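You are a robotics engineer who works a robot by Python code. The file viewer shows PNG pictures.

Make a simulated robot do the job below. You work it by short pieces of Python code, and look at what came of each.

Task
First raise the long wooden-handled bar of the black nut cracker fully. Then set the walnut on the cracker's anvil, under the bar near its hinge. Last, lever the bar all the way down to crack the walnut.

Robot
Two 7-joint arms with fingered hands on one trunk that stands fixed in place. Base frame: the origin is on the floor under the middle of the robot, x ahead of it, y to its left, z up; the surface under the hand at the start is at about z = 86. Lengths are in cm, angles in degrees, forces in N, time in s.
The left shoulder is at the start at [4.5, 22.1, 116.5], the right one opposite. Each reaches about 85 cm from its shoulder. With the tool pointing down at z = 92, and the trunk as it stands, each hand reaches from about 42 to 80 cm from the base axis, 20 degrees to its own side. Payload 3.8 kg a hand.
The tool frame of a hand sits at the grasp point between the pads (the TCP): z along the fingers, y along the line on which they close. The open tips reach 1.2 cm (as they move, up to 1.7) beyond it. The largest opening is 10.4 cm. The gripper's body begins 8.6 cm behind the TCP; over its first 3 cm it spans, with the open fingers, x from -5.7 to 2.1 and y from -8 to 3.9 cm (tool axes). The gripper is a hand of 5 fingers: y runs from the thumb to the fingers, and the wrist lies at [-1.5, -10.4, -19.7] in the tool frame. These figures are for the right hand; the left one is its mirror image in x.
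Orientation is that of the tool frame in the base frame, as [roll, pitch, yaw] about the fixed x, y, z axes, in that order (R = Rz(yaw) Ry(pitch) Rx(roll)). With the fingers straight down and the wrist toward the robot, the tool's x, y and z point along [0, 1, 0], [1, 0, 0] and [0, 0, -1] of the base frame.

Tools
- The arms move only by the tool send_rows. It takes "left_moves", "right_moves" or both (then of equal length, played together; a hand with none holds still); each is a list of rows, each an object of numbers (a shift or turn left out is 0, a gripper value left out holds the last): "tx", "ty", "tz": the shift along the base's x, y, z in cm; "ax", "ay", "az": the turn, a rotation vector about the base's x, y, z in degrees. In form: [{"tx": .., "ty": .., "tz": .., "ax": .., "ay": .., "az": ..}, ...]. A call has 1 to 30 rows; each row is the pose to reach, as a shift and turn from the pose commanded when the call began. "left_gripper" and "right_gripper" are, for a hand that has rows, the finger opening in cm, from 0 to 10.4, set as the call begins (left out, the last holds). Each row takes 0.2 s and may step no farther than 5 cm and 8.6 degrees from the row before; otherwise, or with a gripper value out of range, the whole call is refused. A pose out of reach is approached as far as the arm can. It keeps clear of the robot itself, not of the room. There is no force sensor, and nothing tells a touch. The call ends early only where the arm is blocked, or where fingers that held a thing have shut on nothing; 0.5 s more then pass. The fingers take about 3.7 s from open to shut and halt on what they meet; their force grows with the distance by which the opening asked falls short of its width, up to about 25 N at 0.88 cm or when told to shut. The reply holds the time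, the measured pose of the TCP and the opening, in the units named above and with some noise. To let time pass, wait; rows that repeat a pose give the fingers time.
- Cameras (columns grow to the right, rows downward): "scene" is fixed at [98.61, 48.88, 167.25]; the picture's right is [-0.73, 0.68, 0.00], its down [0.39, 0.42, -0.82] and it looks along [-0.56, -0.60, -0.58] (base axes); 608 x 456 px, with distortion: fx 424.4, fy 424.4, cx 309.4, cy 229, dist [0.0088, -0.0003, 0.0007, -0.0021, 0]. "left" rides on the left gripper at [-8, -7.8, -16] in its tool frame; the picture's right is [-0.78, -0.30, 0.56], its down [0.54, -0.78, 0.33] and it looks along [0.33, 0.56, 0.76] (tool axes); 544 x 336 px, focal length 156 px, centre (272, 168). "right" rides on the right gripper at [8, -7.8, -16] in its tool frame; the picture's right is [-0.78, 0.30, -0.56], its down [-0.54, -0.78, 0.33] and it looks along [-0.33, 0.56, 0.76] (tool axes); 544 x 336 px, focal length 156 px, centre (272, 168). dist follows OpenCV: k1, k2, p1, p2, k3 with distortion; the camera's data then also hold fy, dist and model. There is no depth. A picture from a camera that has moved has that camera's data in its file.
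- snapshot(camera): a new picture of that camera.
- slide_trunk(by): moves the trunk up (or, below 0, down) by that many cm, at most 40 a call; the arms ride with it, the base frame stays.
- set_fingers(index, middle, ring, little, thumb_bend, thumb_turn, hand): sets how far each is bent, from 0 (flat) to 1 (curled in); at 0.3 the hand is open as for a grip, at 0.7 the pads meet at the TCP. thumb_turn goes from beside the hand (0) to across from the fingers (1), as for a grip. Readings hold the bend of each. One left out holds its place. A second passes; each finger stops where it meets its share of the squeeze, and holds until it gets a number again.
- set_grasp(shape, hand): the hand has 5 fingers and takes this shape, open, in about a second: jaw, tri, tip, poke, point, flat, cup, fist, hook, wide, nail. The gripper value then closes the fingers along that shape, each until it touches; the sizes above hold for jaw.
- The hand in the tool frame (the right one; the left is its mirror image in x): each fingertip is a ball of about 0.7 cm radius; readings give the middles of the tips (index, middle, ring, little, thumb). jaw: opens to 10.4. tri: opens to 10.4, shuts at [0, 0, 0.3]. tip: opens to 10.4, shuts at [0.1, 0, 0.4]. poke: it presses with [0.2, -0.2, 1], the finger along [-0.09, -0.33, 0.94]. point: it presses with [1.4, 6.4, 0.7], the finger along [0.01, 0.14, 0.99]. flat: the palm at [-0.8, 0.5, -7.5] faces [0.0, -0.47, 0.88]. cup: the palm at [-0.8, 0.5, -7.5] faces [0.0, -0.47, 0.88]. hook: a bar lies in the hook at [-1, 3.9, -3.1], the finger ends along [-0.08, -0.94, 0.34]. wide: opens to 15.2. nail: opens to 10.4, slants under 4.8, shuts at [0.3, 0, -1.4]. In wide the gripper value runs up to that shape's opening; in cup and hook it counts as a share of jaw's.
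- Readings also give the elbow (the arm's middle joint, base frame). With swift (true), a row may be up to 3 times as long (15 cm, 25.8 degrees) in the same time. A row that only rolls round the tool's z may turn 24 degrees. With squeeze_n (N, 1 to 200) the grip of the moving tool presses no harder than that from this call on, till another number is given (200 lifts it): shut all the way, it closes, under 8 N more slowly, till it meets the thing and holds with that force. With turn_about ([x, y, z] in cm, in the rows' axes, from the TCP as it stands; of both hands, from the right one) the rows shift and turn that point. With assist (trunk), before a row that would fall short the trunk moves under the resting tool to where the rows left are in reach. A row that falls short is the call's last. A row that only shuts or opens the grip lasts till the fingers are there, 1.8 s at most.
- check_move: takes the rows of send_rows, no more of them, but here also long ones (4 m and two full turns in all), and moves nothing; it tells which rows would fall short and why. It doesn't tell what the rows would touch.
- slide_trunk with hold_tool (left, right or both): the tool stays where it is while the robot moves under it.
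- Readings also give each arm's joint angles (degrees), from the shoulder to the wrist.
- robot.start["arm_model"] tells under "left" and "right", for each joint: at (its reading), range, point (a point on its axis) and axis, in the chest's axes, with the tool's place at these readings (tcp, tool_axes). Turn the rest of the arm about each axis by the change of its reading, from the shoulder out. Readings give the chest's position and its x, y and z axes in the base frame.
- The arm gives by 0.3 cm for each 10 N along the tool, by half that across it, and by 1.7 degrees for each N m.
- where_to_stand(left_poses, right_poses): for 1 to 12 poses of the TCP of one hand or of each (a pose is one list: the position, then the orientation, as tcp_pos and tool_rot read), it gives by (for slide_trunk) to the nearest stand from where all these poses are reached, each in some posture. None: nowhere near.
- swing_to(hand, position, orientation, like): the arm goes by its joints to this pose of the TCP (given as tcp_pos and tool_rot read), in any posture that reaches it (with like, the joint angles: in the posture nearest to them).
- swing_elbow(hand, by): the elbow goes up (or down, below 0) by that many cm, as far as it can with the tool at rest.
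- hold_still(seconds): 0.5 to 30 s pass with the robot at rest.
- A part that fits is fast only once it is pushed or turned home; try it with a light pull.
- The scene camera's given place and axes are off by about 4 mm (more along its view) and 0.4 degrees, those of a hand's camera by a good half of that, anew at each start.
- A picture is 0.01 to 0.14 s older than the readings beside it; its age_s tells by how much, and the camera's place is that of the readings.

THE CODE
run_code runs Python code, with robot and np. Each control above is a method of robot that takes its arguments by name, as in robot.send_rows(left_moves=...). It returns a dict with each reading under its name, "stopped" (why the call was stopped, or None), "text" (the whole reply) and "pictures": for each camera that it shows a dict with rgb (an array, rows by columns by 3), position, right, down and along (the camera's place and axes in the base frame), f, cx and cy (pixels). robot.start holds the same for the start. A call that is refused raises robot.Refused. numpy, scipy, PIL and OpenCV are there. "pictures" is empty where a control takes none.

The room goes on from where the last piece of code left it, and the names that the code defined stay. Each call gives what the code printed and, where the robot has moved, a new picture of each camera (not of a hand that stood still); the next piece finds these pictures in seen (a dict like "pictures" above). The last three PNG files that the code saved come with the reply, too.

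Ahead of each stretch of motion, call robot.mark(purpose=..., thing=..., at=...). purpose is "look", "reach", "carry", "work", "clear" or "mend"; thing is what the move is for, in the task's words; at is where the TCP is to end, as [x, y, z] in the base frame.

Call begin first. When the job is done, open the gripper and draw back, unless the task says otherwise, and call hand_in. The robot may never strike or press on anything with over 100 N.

Request:
begin()

```text
The code runs in /workdir/runs/start0.
clock: 0.0
left_tcp_pos: [57.86, 8.31, 138.63]
left_tool_rot: [180.0, 0.0, 90.1]
left_gripper_width: 10.35
left_shape: jaw
left_bend: [0.3, 0.3, 0.3, 0.3, 0.3, 0.97]
left_fingertips: [[-0.64, 5.83, 0.34], [1.14, 5.87, 0.39], [2.82, 6.01, 0.05], [4.38, 5.69, -1.88], [-0.02, -5.88, 0.19]]
left_joint angles: [129.6, 0.9, -47.6, 32.3, 50.4, -107.1, 23.4]
left_elbow: [28.12, 20.21, 133.93]
right_tcp_pos: [48.04, -25.88, 143.74]
right_tool_rot: [180.0, 0.0, 90.0]
right_gripper_width: 10.35
right_shape: jaw
right_bend: [0.3, 0.3, 0.3, 0.3, 0.3, 0.97]
right_fingertips: [[0.53, 5.8, 0.25], [-1.13, 5.87, 0.38], [-2.8, 5.95, -0.07], [-4.27, 5.68, -1.98], [-0.02, -5.84, 0.2]]
right_joint angles: [141.1, 32.8, -67.4, 55.6, -100.5, 115.1, -158.3]
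right_elbow: [22.42, -35.66, 135.38]
trunk travel left (down, up): [-24.2, 21.5]
chest position: [0.65, -0.04, 116.97]
chest axes: [[0.9925, -0.0002, -0.1221], [0.0002, 1.0, 0.0001], [0.1221, -0.0001, 0.9925]]
at 0 s; pictures: scene, right, left
```

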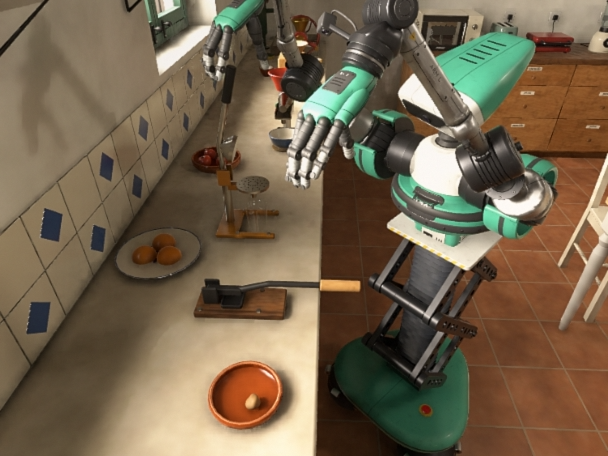

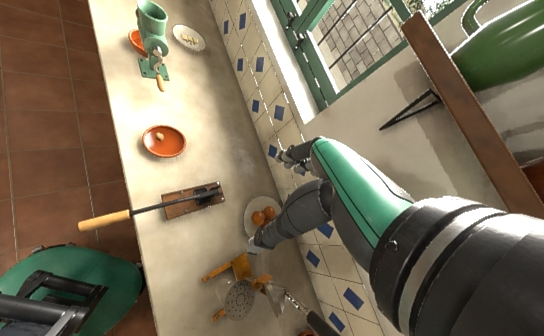

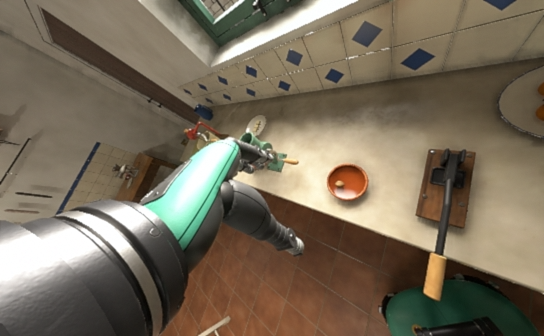

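```python
from PIL import Image
import cv2
print(robot.start.keys())
print(robot.start['arm_model'])
P=robot.start['pictures']
for k,v in P.items():
    print(k,{a:b for a,b in v.items() if a!='rgb'})
def crop(p,box,s,name):
    im=Image.fromarray(p['rgb']).crop(box)
    im=im.resize((im.width*s,im.height*s),Image.BICUBIC); im.save(name)
crop(P['scene'],(180,250,380,440),5,'a.png')
crop(P['left'],(310,130,500,310),5,'b.png')
crop(P['right'],(70,110,240,250),6,'c.png')
```

```text
dict_keys(['stopped', 'text', 'clock', 'left_tcp_pos', 'left_tool_rot', 'left_gripper_width', 'left_shape', 'left_bend', 'left_fingertips', 'left_joint angles', 'left_elbow', 'right_tcp_pos', 'right_tool_rot', 'right_gripper_width', 'right_shape', 'right_bend', 'right_fingertips', 'right_joint angles', 'right_elbow', 'trunk travel left (down, up)', 'chest position', 'chest axes', 'pictures', 'arm_model'])
{'left': {'at': [129.56, 0.93, -47.57, 32.27, 50.42, -107.07, 23.43], 'range': [[-66.0, 170.0], [-23.0, 147.0], [-147.0, 147.0], [2.0, 144.0], [-164.0, 164.0], [-115.0, 115.0], [-172.0, 172.0]], 'point': [[3.96, 15.21, 0.02], [3.96, 22.12, 0.02], [10.72, 22.26, 5.6], [25.23, 20.41, 20.18], [31.98, 18.29, 28.48], [41.5, 9.8, 46.78], [45.32, 9.8, 42.82]], 'axis': [[0.0, -1.0, 0.0001], [-0.6371, 0.0, 0.7708], [-0.7707, -0.0162, -0.637], [0.4786, -0.6747, -0.5619], [-0.427, 0.3803, -0.8204], [-0.2863, -0.9174, -0.2763], [-0.6946, 0.0001, 0.7194]], 'slides': [False, False, False, False, False, False, False], 'tcp': [54.27, 8.3, 28.47], 'tool_axes': [[0.0003, 1.0, 0.0002], [0.9925, -0.0003, 0.1218], [0.1218, 0.0001, -0.9925]]}, 'right': {'at': [141.1, 32.77, -67.43, 55.58, -100.49, 115.09, -158.31], 'range': [[-66.0, 170.0], [-23.0, 147.0], [-147.0, 147.0], [2.0, 144.0], [-164.0, 164.0], [-115.0, 115.0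], [-172.0, 172.0]], 'point': [[3.96, -15.2, 0.02], [3.96, -22.1, 0.02], [8.59, -26.85, 5.76], [19.42, -35.61, 21.0], [23.94, -34.72, 30.88], [30.87, -27.26, 50.73], [34.7, -27.27, 46.77]], 'axis': [[0.0, -1.0, 0.0001], [0.7784, 0.0, -0.6277], [0.5278, -0.5413, 0.6545], [-0.8492, -0.3227, 0.4179], [0.3107, 0.3345, 0.8897], [-0.2651, 0.9294, -0.2568], [0.6949, -0.0004, -0.7191]], 'slides': [False, False, False, False, False, False, False], 'tcp': [43.65, -25.77, 32.43], 'tool_axes': [[0.0007, 1.0, 0.0001], [0.9925, -0.0007, 0.1222], [0.1222, 0.0, -0.9925]]}}
scene {'position': array([ 98.61,  48.88, 167.25]), 'right': array([-0.7337,  0.6795,  0.    ]), 'down': array([ 0.3914,  0.4226, -0.8175]), 'along': array([-0.5555, -0.5997, -0.576 ]), 'f': 424.4, 'cx': 309.4, 'cy': 229.0, 'fy': 424.4, 'dist': array([ 0.0088, -0.0003,  0.0007, -0.0021,  0.    ]), 'model': 'radial', 'age_s': 0.031}
right {'position': array([ 40.02, -17.78, 159.79]), 'right': array([ 0.2942, -0.7772,  0.5562]), 'down': array([-0.7774, -0.5331, -0.3337]), 'along': array([ 0.5559, -0.3342, -0.761 ]), 'f': 156.5, 'cx': 272.0, 'cy': 168.0, 'age_s': 0.027}
left {'position': array([5.003e+01, 1.300e-01, 1.545e+02]), 'right': array([-0.2964, -0.7747, -0.5586]), 'down': array([-0.7774,  0.5354, -0.3301]), 'along': array([ 0.5549,  0.3364, -0.7609]), 'f': 156.5, 'cx': 272.0, 'cy': 168.0, 'age_s': 0.022}
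at 0 s; pictures: a.png, b.png, c.png
```

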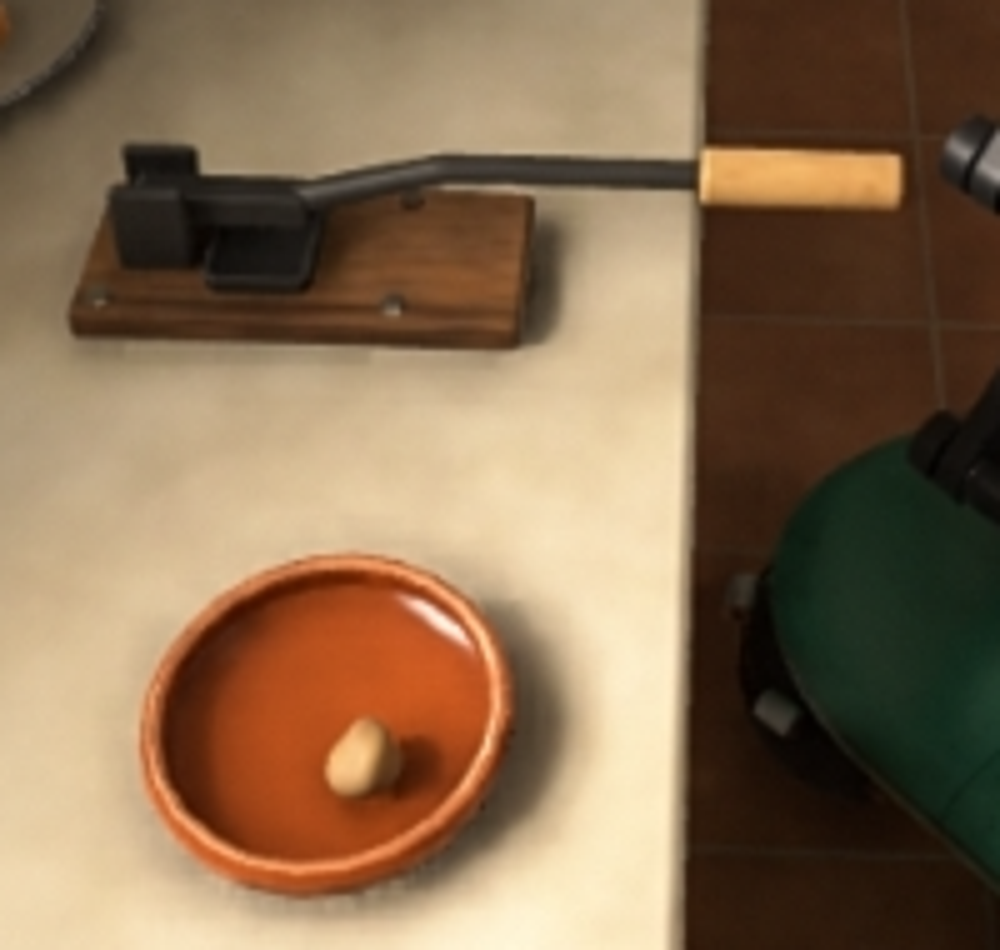

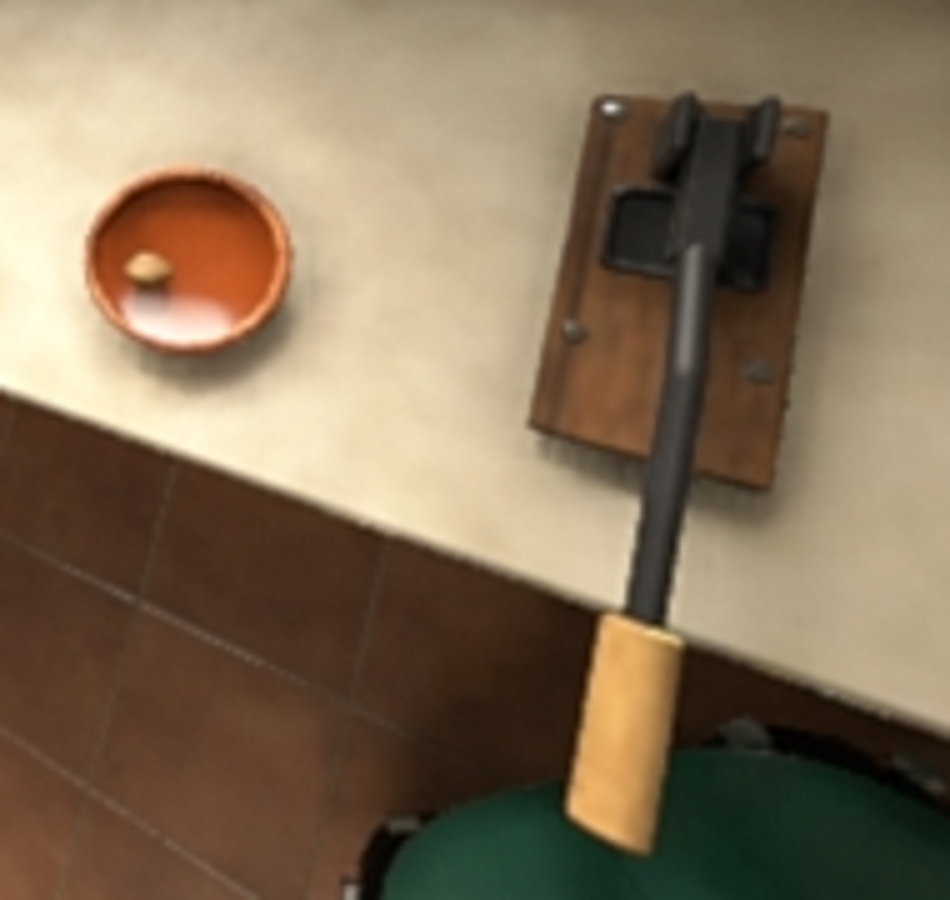

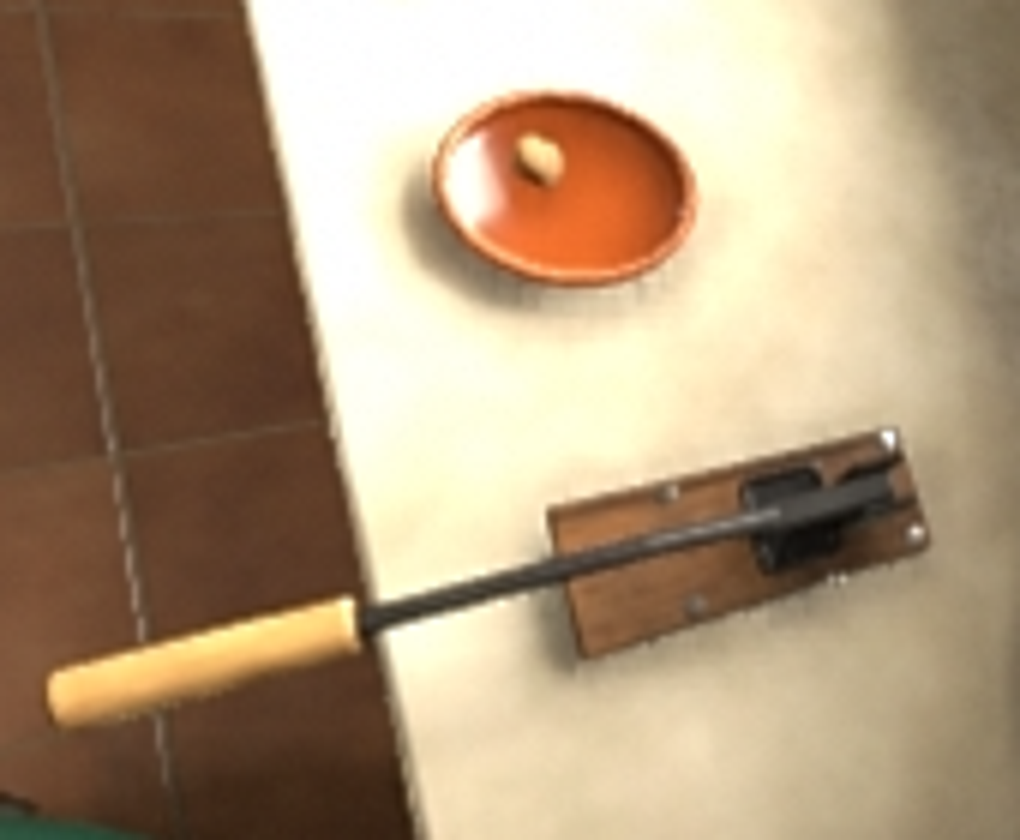

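```python
from scipy.spatial.transform import Rotation as Rot
np.set_printoptions(precision=2,suppress=True)
def ray(p,u,v):
    if 'dist' in p:
        K=np.array([[p['f'],0,p['cx']],[0,p['fy'],p['cy']],[0,0,1]])
        x,y=cv2.undistortPoints(np.array([[[u,v]]],float),K,np.array(p['dist']))[0,0]
    else: x,y=(u-p['cx'])/p['f'],(v-p['cy'])/p['f']
    d=np.array(p['along'])+x*np.array(p['right'])+y*np.array(p['down'])
    return np.array(p['position']),d/np.linalg.norm(d)
def proj(p,X):
    X=np.atleast_2d(X).astype(float)-p['position']
    c=np.stack([X@p['right'],X@p['down'],X@p['along']],1)
    K=np.array([[p['f'],0,p['cx']],[0,p.get('fy',p['f']),p['cy']],[0,0,1]])
    return cv2.projectPoints(c,np.zeros(3),np.zeros(3),K,np.array(p.get('dist',np.zeros(5))))[0][:,0]
def onz(p,u,v,z):
    o,d=ray(p,u,v); return o+d*(z-o[2])/d[2]
def tri(obs):
    A=np.zeros((3,3));b=np.zeros(3)
    for p,u,v in obs:
        o,d=ray(p,u,v);M=np.eye(3)-np.outer(d,d);A+=M;b+=M@o
    X=np.linalg.solve(A,b)
    return X,[np.round(proj(p,X)[0]-[u,v],1) for p,u,v in obs]
S=lambda x,y:(P['scene'],180+x/5,250+y/5)
L=lambda x,y:(P['left'],310+x/5,130+y/5)
R_=lambda x,y:(P['right'],70+x/6,110+y/6)
pts={'hend':[S(902,182),L(610,835),R_(52,700)],
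'hstart':[S(700,176),L(642,628),R_(357,622)],
'nut':[S(362,758),L(148,269),R_(540,158)],
'base near left':[S(522,324),L(530,424),R_(547,510)],
'base near right':[S(535,197),L(772,488),R_(583,657)],
'base far left':[S(70,310),L(594,95),R_(897,426)],
'screw1':[S(97,297),L(610,107),R_(888,438)],
'screw2':[S(392,303),L(573,329),R_(669,492)],
'screw3':[S(412,200),L(757,372),R_(695,604)],
'bend':[S(445,167),L(686,368)],
'rodstart':[S(305,195),L(697,250),R_(778,514)],
}
for k,o in pts.items(): print(k,*tri(o))
def avg(cam,n=8):
    ps=[robot.snapshot(camera=cam)['pictures'][cam] for i in range(n)]
    p=dict(ps[-1]);p['rgb']=np.mean([q['rgb'] for q in ps],0).astype(np.uint8);return p
def cropg(p,box,s,name,g=0.6,pts=None):
    a=(255*(p['rgb']/255.)**g).astype(np.uint8)
    im=Image.fromarray(a).crop(box)
    im=np.array(im.resize((im.width*s,im.height*s),Image.LANCZOS))
    if pts is not None:
        for u,v in proj(p,pts):
            cv2.circle(im,(int(round((u-box[0])*s)),int(round((v-box[1])*s))),2,(0,255,255),-1)
    Image.fromarray(im).save(name)
A={c:avg(c) for c in ['scene','left','right']}
cropg(A['scene'],(188,268,298,328),10,'a.png')
cropg(A['left'],(410,140,485,215),12,'b.png')
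cropg(A['right'],(155,170,235,230),12,'c.png')
```

```text
hend [35.71 -0.2  94.31] [array([ 0. , -0.5]), array([-1.9, -1.2]), array([-0.1,  1. ])]
hstart [42.74 -7.3  94.23] [array([ 0.6, -0.2]), array([-0.9, -1.7]), array([-0.6,  0.7])]
nut [72.6   3.74 88.39] [array([ 0.1, -0.2]), array([-0.5, -0.6]), array([-0.4,  0.6])]
base near left [ 52.48 -10.34  88.2 ] [array([-0.5,  0. ]), array([-0. , -0.2]), array([-0.6,  0.2])]
base near right [ 45.76 -17.17  87.95] [array([-0.2, -0.3]), array([-1.2, -0.5]), array([-0.3,  0.6])]
base far left [ 68.52 -26.24  88.36] [array([0.4, 0.3]), array([ 0.2, -1.2]), array([-0.6,  0.3])]
screw1 [ 67.22 -26.07  88.58] [array([-0.3,  0. ]), array([ 0. , -0.7]), array([-0.6,  0.3])]
screw2 [ 56.48 -15.59  88.56] [array([-0.1, -0.1]), array([-0.5, -0.9]), array([-0.7,  0.5])]
screw3 [ 51.   -20.86  88.42] [array([0.4, 0.1]), array([-0.3, -1.3]), array([-0.6,  0.4])]
bend [ 51.89 -16.69  94.18] [array([-0.3, -0.1]), array([-0.1,  0.3])]
rodstart [ 57.27 -21.88  92.22] [array([-1.1, -0.3]), array([-0.7, -0.8]), array([-1.2,  0.7])]
at 0 s; pictures: a.png, b.png, c.png
```

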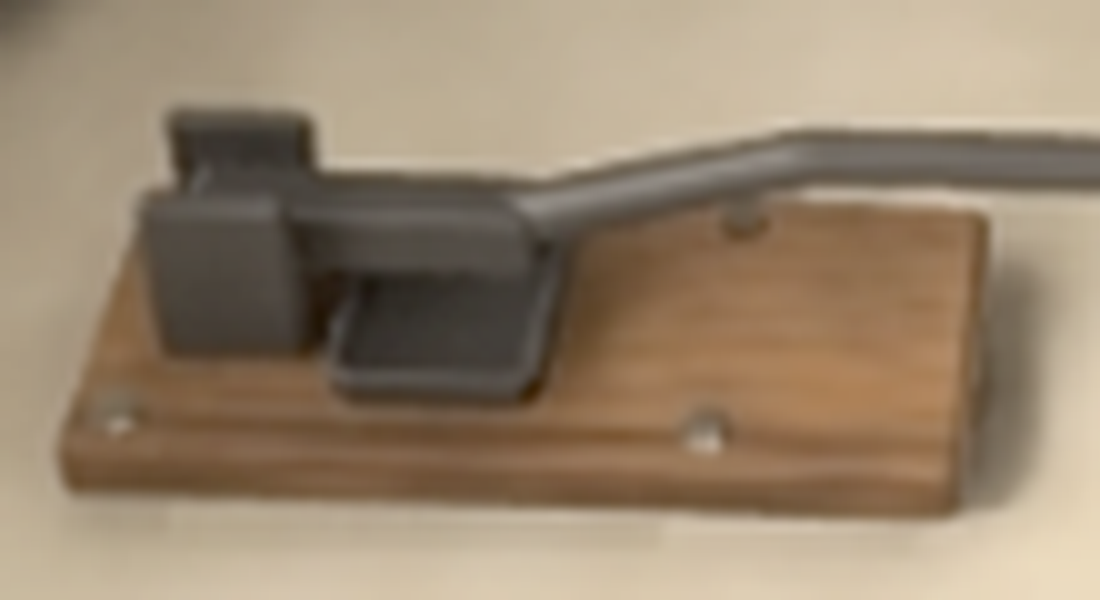

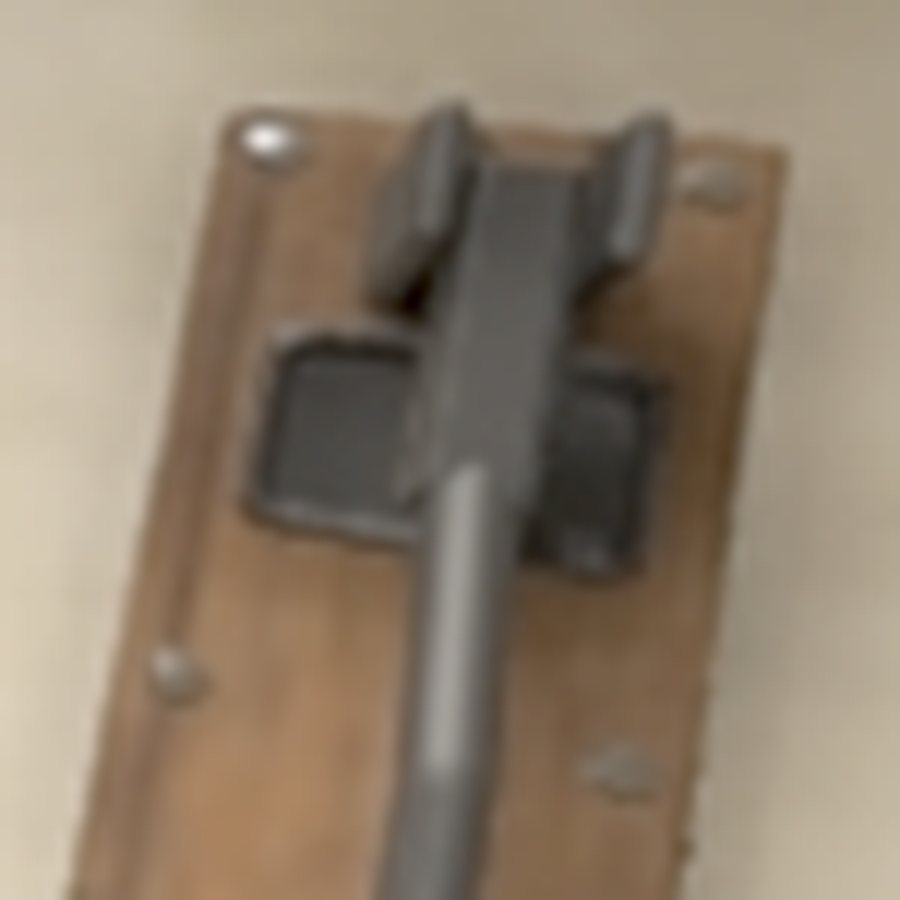

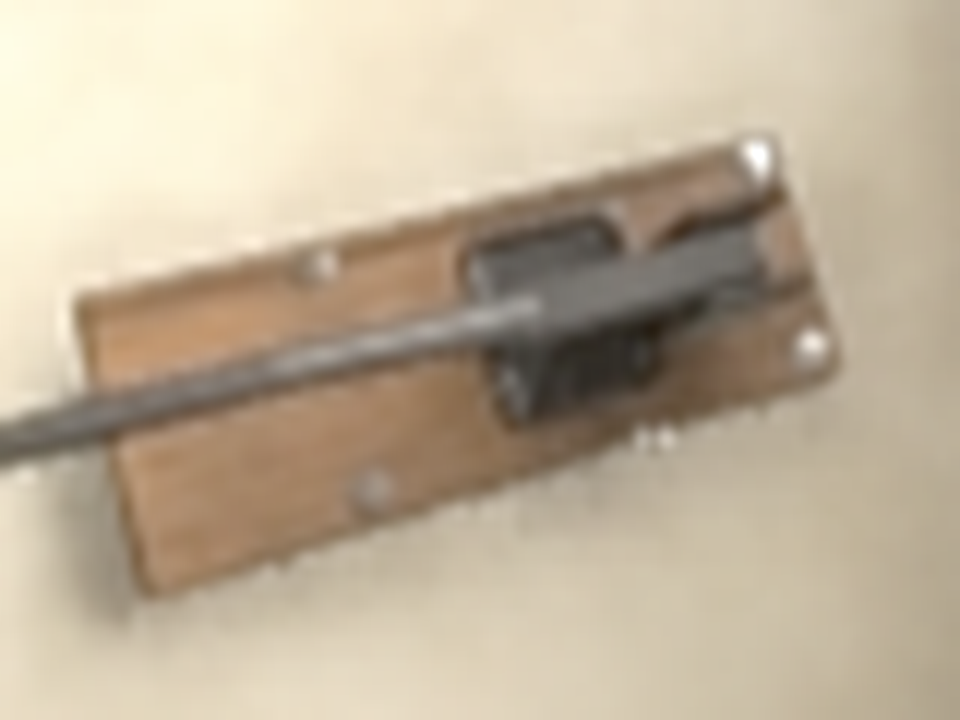

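```python
S=lambda x,y:(P['scene'],188+x/10,268+y/10)
L=lambda x,y:(P['left'],410+x/12,140+y/12)
R_=lambda x,y:(P['right'],155+x/12,170+y/12)
pts={'cheekL far top':[S(145,200),L(450,105)],
'cheekL near top':[S(280,203),L(430,235)],
'cheekR far top':[S(170,112),L(655,118)],
'cheekR near top':[S(305,116),L(627,258)],
'cheekL near bot':[S(298,355),L(372,300)],
'anvil L far':[S(332,375),L(278,328),R_(612,208)],
'anvil L near':[S(530,380),L(245,515),R_(462,245)],
'anvil R near':[S(570,235),L(640,578),R_(512,425)],
'anvil R far':[L(668,372),R_(662,375)],
'screw4':[L(715,183),R_(812,345)],
'screw1':[S(118,412),L(265,140),R_(756,158)],
'screw2':[S(706,430),L(175,672),R_(318,267)],
'screw3':[S(742,213),L(618,768),R_(372,490)],
'jaw back top':[S(200,178),L(528,170),R_(760,250)],
'jaw front top':[S(520,195),L(480,480),R_(538,308)],
}
a=np.array([-0.7071,0.7071,0]);n=np.array([0.7071,0.7071,0]);ez=np.array([0,0,1.])
O=np.array([63.5,-28,0])
for k,o in pts.items():
    X,e=tri(o);print(k,X,'a,n',round((X-O)@a,2),round((X-O)@n,2),e)
for X in [[35.71,-.2,94.3],[42.74,-7.3,94.2],[51.89,-16.69,94.18],[57.27,-21.88,92.2]]:
    print((X-O)@a,(X-O)@n)
cropg(A['scene'],(100,30,340,300),4,'a.png')
cropg(A['right'],(170,170,380,336),5,'b.png')
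cropg(A['scene'],(200,350,300,440),10,'c.png',g=1)
```

```text
cheekL far top [ 64.59 -27.17  93.39] a,n -0.19 1.35 [array([0.7, 0.3]), array([ 0.2, -0.6])]
cheekL near top [ 62.14 -24.81  93.36] a,n 3.21 1.29 [array([0.7, 0.3]), array([ 0.2, -0.6])]
cheekR far top [ 62.35 -29.53  93.39] a,n -0.27 -1.89 [array([0.9, 0.4]), array([ 0.4, -0.9])]
cheekR near top [ 59.91 -26.96  93.46] a,n 3.27 -1.8 [array([1. , 0.4]), array([ 0.4, -1. ])]
cheekL near bot [ 62.34 -24.95  88.08] a,n 2.98 1.33 [array([0.5, 0.2]), array([ 0.1, -0.4])]
anvil L far [ 62.65 -22.65  89.32] a,n 4.38 3.18 [array([0.5, 0.1]), array([-0.3, -0.9]), array([-0.3,  0.3])]
anvil L near [ 59.04 -19.08  89.3 ] a,n 9.46 3.15 [array([0.6, 0.1]), array([-0.3, -1.2]), array([-0.4,  0.4])]
anvil R near [ 54.58 -23.87  88.28] a,n 9.23 -3.39 [array([ 0.3, -0.4]), array([-2. , -1.1]), array([-0.2,  0.9])]
anvil R far [ 57.88 -26.92  90.39] a,n 4.73 -3.21 [array([-0.2, -1. ]), array([-0.6,  0.4])]
screw4 [ 61.5  -31.25  89.12] a,n -0.89 -3.71 [array([-0.3, -1.5]), array([-0.8,  0.6])]
screw1 [ 67.13 -26.07  88.58] a,n -1.2 3.93 [array([-0.4,  0. ]), array([ 0.2, -0.8]), array([-0.7,  0.3])]
screw2 [ 56.44 -15.61  88.36] a,n 13.75 3.76 [array([-0.1, -0.1]), array([-0.4, -0.9]), array([-0.7,  0.5])]
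screw3 [ 51.01 -20.92  88.6 ] a,n 13.84 -3.83 [array([0.4, 0.2]), array([ 0.1, -1.1]), array([-0.6,  0.3])]
jaw back top [ 62.79 -27.49  92.76] a,n 0.86 -0.14 [array([1. , 0.4]), array([ 0.1, -1.3]), array([-0.2,  0.2])]
jaw front top [ 57.25 -21.95  92.61] a,n 8.7 -0.14 [array([-0.3, -0.1]), array([-0.5, -1.3]), array([-1.1,  0.7])]
39.307688999999996 0.007071000000002661
29.316365999999995 -0.04242599999999852
16.206732 -0.21213000000000004
8.732684999999998 -0.0777809999999969
at 0 s; pictures: a.png, b.png, c.png
```

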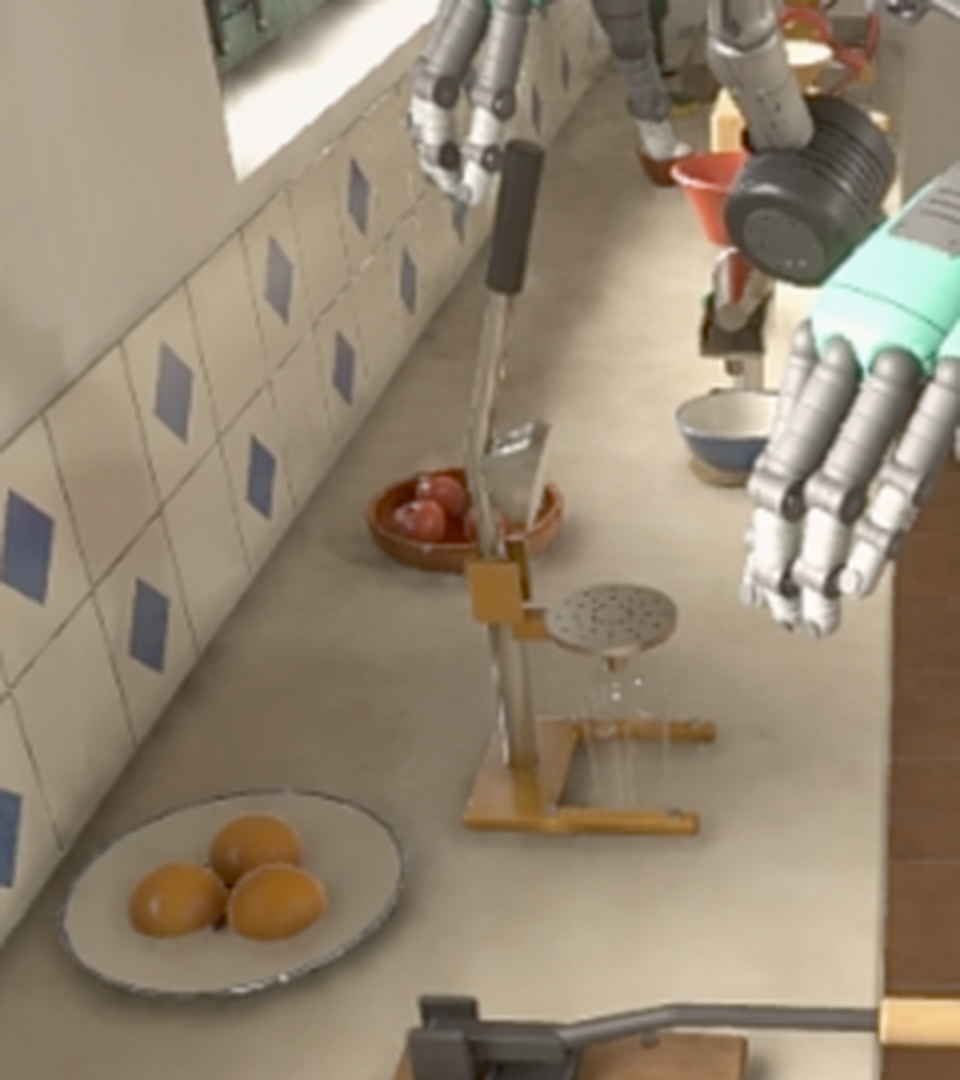

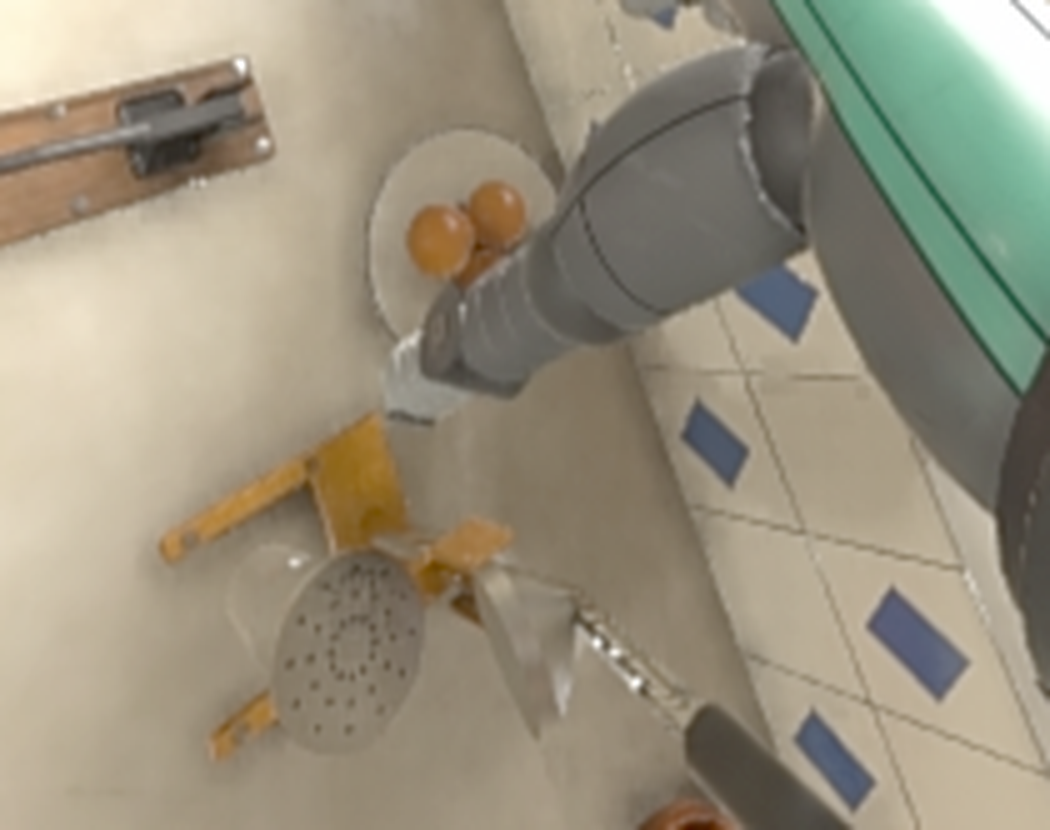

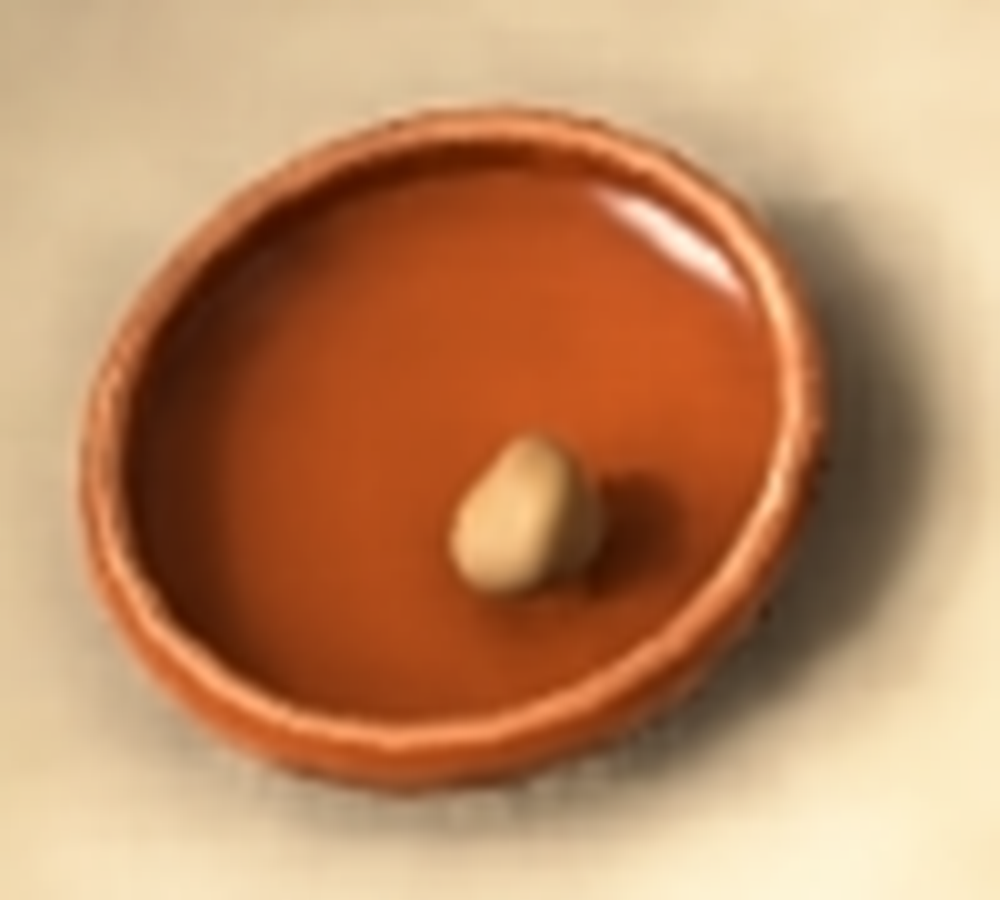

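```python
def an(X): X=np.array(X);return np.array([(X-O)@a,(X-O)@n,X[2]])
def W(A_,N_,Z_): return O+A_*a+N_*n+Z_*ez
S=lambda x,y:(P['scene'],100+x/4,30+y/4)
R_=lambda x,y:(P['right'],170+x/5,170+y/5)
for k,o in {'jhandle start':[S(503,290),R_(700,718)],'sieve':[S(610,617),R_(350,650)],'foot':[S(697,824),R_(165,550)],'jhinge':[S(494,590),R_(472,545)],'orange':[S(277,902),R_(440,240)]}.items():
    X,e=tri(o);print(k,X,an(X),e)
o,d=ray(*S(524,145))
for N_ in [-28,-29,-30,-31]:
    t=(N_-(o-O)@n)/(d@n);print('jtop',an(o+t*d),o+t*d)
for uv in [(321,250),(317,440),(323,180)]: print('edge',an(onz(P['scene'],*uv,86)))
for uv in [(100,268),(0,412),(200,122)]: print('wall',an(onz(P['scene'],*uv,86)))
# bowl rim
from scipy.optimize import least_squares
rs=[(200+x/10,350+y/10) for x,y in [(500,125),(700,200),(798,400),(740,570),(600,685),(400,738),(250,695),(140,590),(102,450),(160,300),(310,175)]]
rl=[(310+x/5,130+y/5) for x,y in [(185,173),(90,255),(287,255),(190,348),(120,200),(260,205),(120,322),(258,322)]]
rr=[(70+x/6,110+y/6) for x,y in [(550,95),(436,175),(692,200),(585,280),(480,245),(650,130)]]
def res(q):
    out=[]
    for p,l in [(P['scene'],rs),(P['left'],rl),(P['right'],rr)]:
        for u,v in l: out.append(np.linalg.norm(onz(p,u,v,q[2])[:2]-q[:2])-q[3])
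    return out
s=least_squares(res,[72,0,90,7]);print(s.x,np.round(s.fun,2),an(s.x[:3]))
print('nut',an([72.6,3.74,88.4]))
for x,y in [(535,432),(495,595),(450,535),(603,520)]: print(an(onz(P['scene'],200+x/10,350+y/10,88.2)))
cropg(A['left'],(325,170,355,198),24,'a.png',g=1)
cropg(A['right'],(146,124,176,150),24,'b.png',g=1.3)
cropg(A['scene'],(238,386,270,416),24,'c.png',g=1)
```

```text
jhandle start [ 36.74 -51.95 128.28] [  1.98 -35.86 128.28] [array([-0.3, -0.2]), array([-0.4,  0.2])]
sieve [ 32.06 -49.14 101.89] [  7.28 -37.17 101.89] [array([0.3, 0.1]), array([ 0.2, -0.2])]
foot [ 32.32 -39.45  87.12] [ 13.95 -30.15  87.12] [array([-0.4, -0. ]), array([-0.4,  0.3])]
jhinge [ 39.48 -53.67 105.23] [ -1.17 -35.14 105.23] [array([-0.1, -0. ]), array([-0.1,  0. ])]
orange [ 62.02 -51.8   88.06] [-15.78 -17.88  88.06] [array([0.1, 0. ]), array([ 0., -0.])]
jtop [  6.27 -28.   139.89] [ 39.27 -43.36 139.89]
jtop [  6.06 -29.   139.63] [ 38.71 -44.22 139.63]
jtop [  5.84 -30.   139.38] [ 38.16 -45.09 139.38]
jtop [  5.62 -31.   139.12] [ 37.6  -45.95 139.12]
edge [ 29.16 -24.86  86.  ]
edge [29.37 35.11 86.  ]
edge [ 29.24 -70.05  86.  ]
wall [-35.35 -13.9   86.  ]
wall [-35.65  31.42  86.  ]
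wall [ -34.91 -129.73   86.  ]
[72.12  0.98 88.45  7.16] [-0.04 -0.31 -0.21 -0.13 -0.17  0.03 -0.    0.08  0.27  0.16 -0.04 -0.28
 -0.1   0.21  0.4  -0.43 -0.3   0.09  0.39  0.3   0.27  0.19 -0.25 -0.25
  0.12] [14.4  26.59 88.45]
nut [16.01 28.88 88.4 ]
[15.91 26.89 88.2 ]
[15.65 30.56 88.2 ]
[14.52 29.28 88.2 ]
[17.59 28.84 88.2 ]
at 0 s; pictures: a.png, b.png, c.png
```

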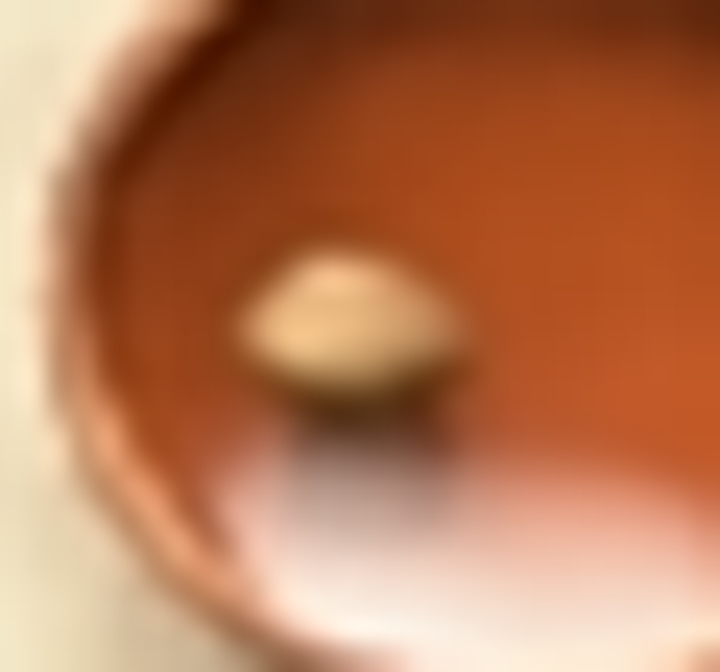

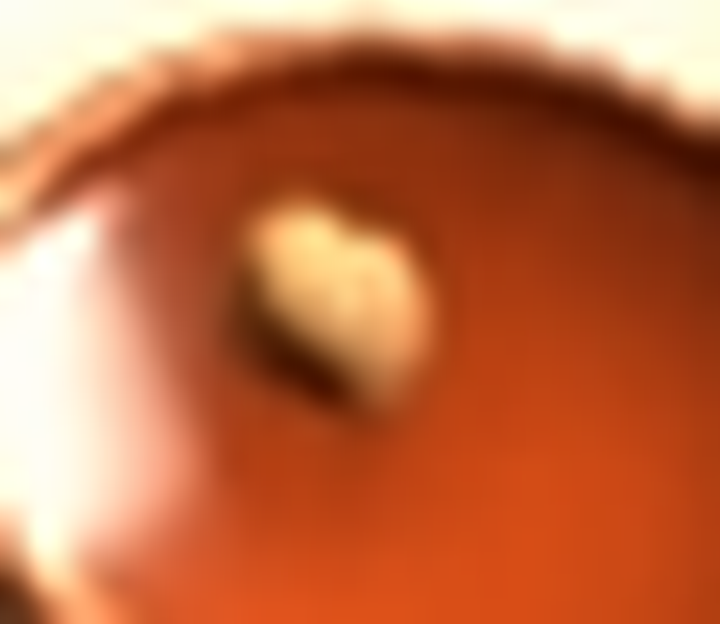

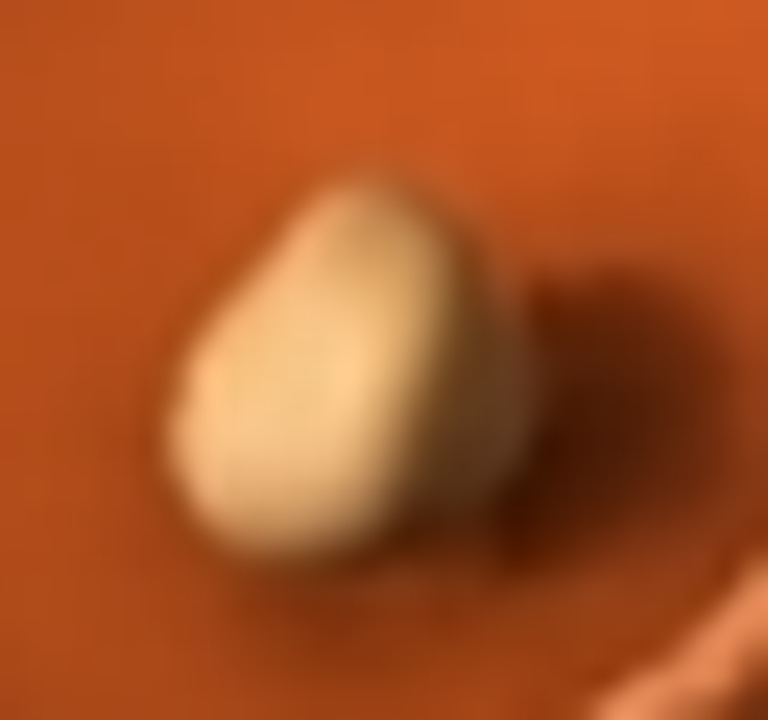

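```python
last=robot.start
def RM(rpy): return Rot.from_euler('xyz',rpy,degrees=True).as_matrix()
def RPY(R): return Rot.from_matrix(R).as_euler('xyz',degrees=True)
def rv(ax,deg): return Rot.from_rotvec(np.array(ax)/np.linalg.norm(ax)*np.radians(deg)).as_matrix()
cmd={h:(np.array(last[h+'_tcp_pos']),RM(last[h+'_tool_rot'])) for h in ['left','right']}
def rows(h,poses,base=None):
    p0,R0=base or cmd[h];out=[]
    for p,R in poses:
        r=Rot.from_matrix(R@R0.T).as_rotvec(degrees=True);t=p-p0
        out.append(dict(tx=float(t[0]),ty=float(t[1]),tz=float(t[2]),ax=float(r[0]),ay=float(r[1]),az=float(r[2])))
    return out
H=W(1.5,-0.1,91.7)
up_ax=np.cross(a,ez);print(up_ax)
def Rg(phi,psi=0):
    z=-np.cos(np.radians(phi))*ez+np.sin(np.radians(phi))*n
    R=np.stack([a,np.cross(z,a),z],1)
    return R@rv([0,1,0],psi)
def arc(p,R,th):
    Q=rv(up_ax,th);return H+Q@(p-H),Q@R
G=W(35,0,94.25)
for phi in [15,30,45,60]:
    R=Rg(phi)
    poses=[(G-R[:,2]*12,R),(G,R)]+[arc(G,R,t) for t in range(10,131,10)]
    r=robot.check_move(right_moves=rows('right',poses));print(phi,r['text'])
print(r.keys())
```

```text
[ 0.71  0.71 -0.  ]
15 right hand would fall short: row 1, 2, 11, 12, 13, 14, 15 (row 1: joint 4 at its end (1 is at the shoulder); short by 3.8 cm and 4.0 degrees; no clear posture reaches the last pose from here; with assist the robot looks for a place from which the rows are in reach)
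right fingertips at the last pose, as now bent (base frame): [[83.8, -40.4, 115.5], [83.1, -39.5, 114.2], [82.4, -39.0, 112.7], [82.2, -39.7, 110.4], [73.9, -46.5, 116.9]]
30 right hand would fall short: row 1, 2, 3, 4, 12, 13, 14, 15 (row 1: joint 4 at its end (1 is at the shoulder); short by 13.3 cm and 16.0 degrees; no clear posture reaches the last pose from here; with assist the robot looks for a place from which the rows are in reach)
right fingertips at the last pose, as now bent (base frame): [[84.2, -41.5, 114.5], [83.5, -40.6, 113.3], [82.8, -40.2, 111.7], [82.2, -41.1, 109.6], [73.6, -45.3, 117.8]]
45 right hand would fall short: row 1, 2, 3, 4, 5, 13, 14, 15 (row 1: joint 4 at its end (1 is at the shoulder); short by 19.0 cm and 25.0 degrees; no clear posture reaches the last pose from here; with assist the robot looks for a place from which the rows are in reach)
right fingertips at the last pose, as now bent (base frame): [[84.3, -42.8, 113.7], [83.6, -41.9, 112.4], [82.8, -41.5, 111.0], [81.7, -42.5, 109.0], [73.7, -44.0, 118.6]]
60 right hand would fall short: row 1, 2, 3, 4, 5, 6, 14, 15 (row 1: joint 4 at its end (1 is at the shoulder); short by 23.8 cm and 35.0 degrees; no clear posture reaches the last pose from here; with assist the robot looks for a place from which the rows are in reach)
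right fingertips at the last pose, as now bent (base frame): [[84.0, -44.1, 113.1], [83.3, -43.3, 111.8], [82.4, -42.9, 110.3], [80.9, -43.8, 108.7], [74.1, -42.6, 119.1]]
dict_keys(['stopped', 'text', 'right hand would fall short', 'right fingertips at the last pose, as now bent (base frame)', 'pictures'])
at 0 s; pictures: scene
```

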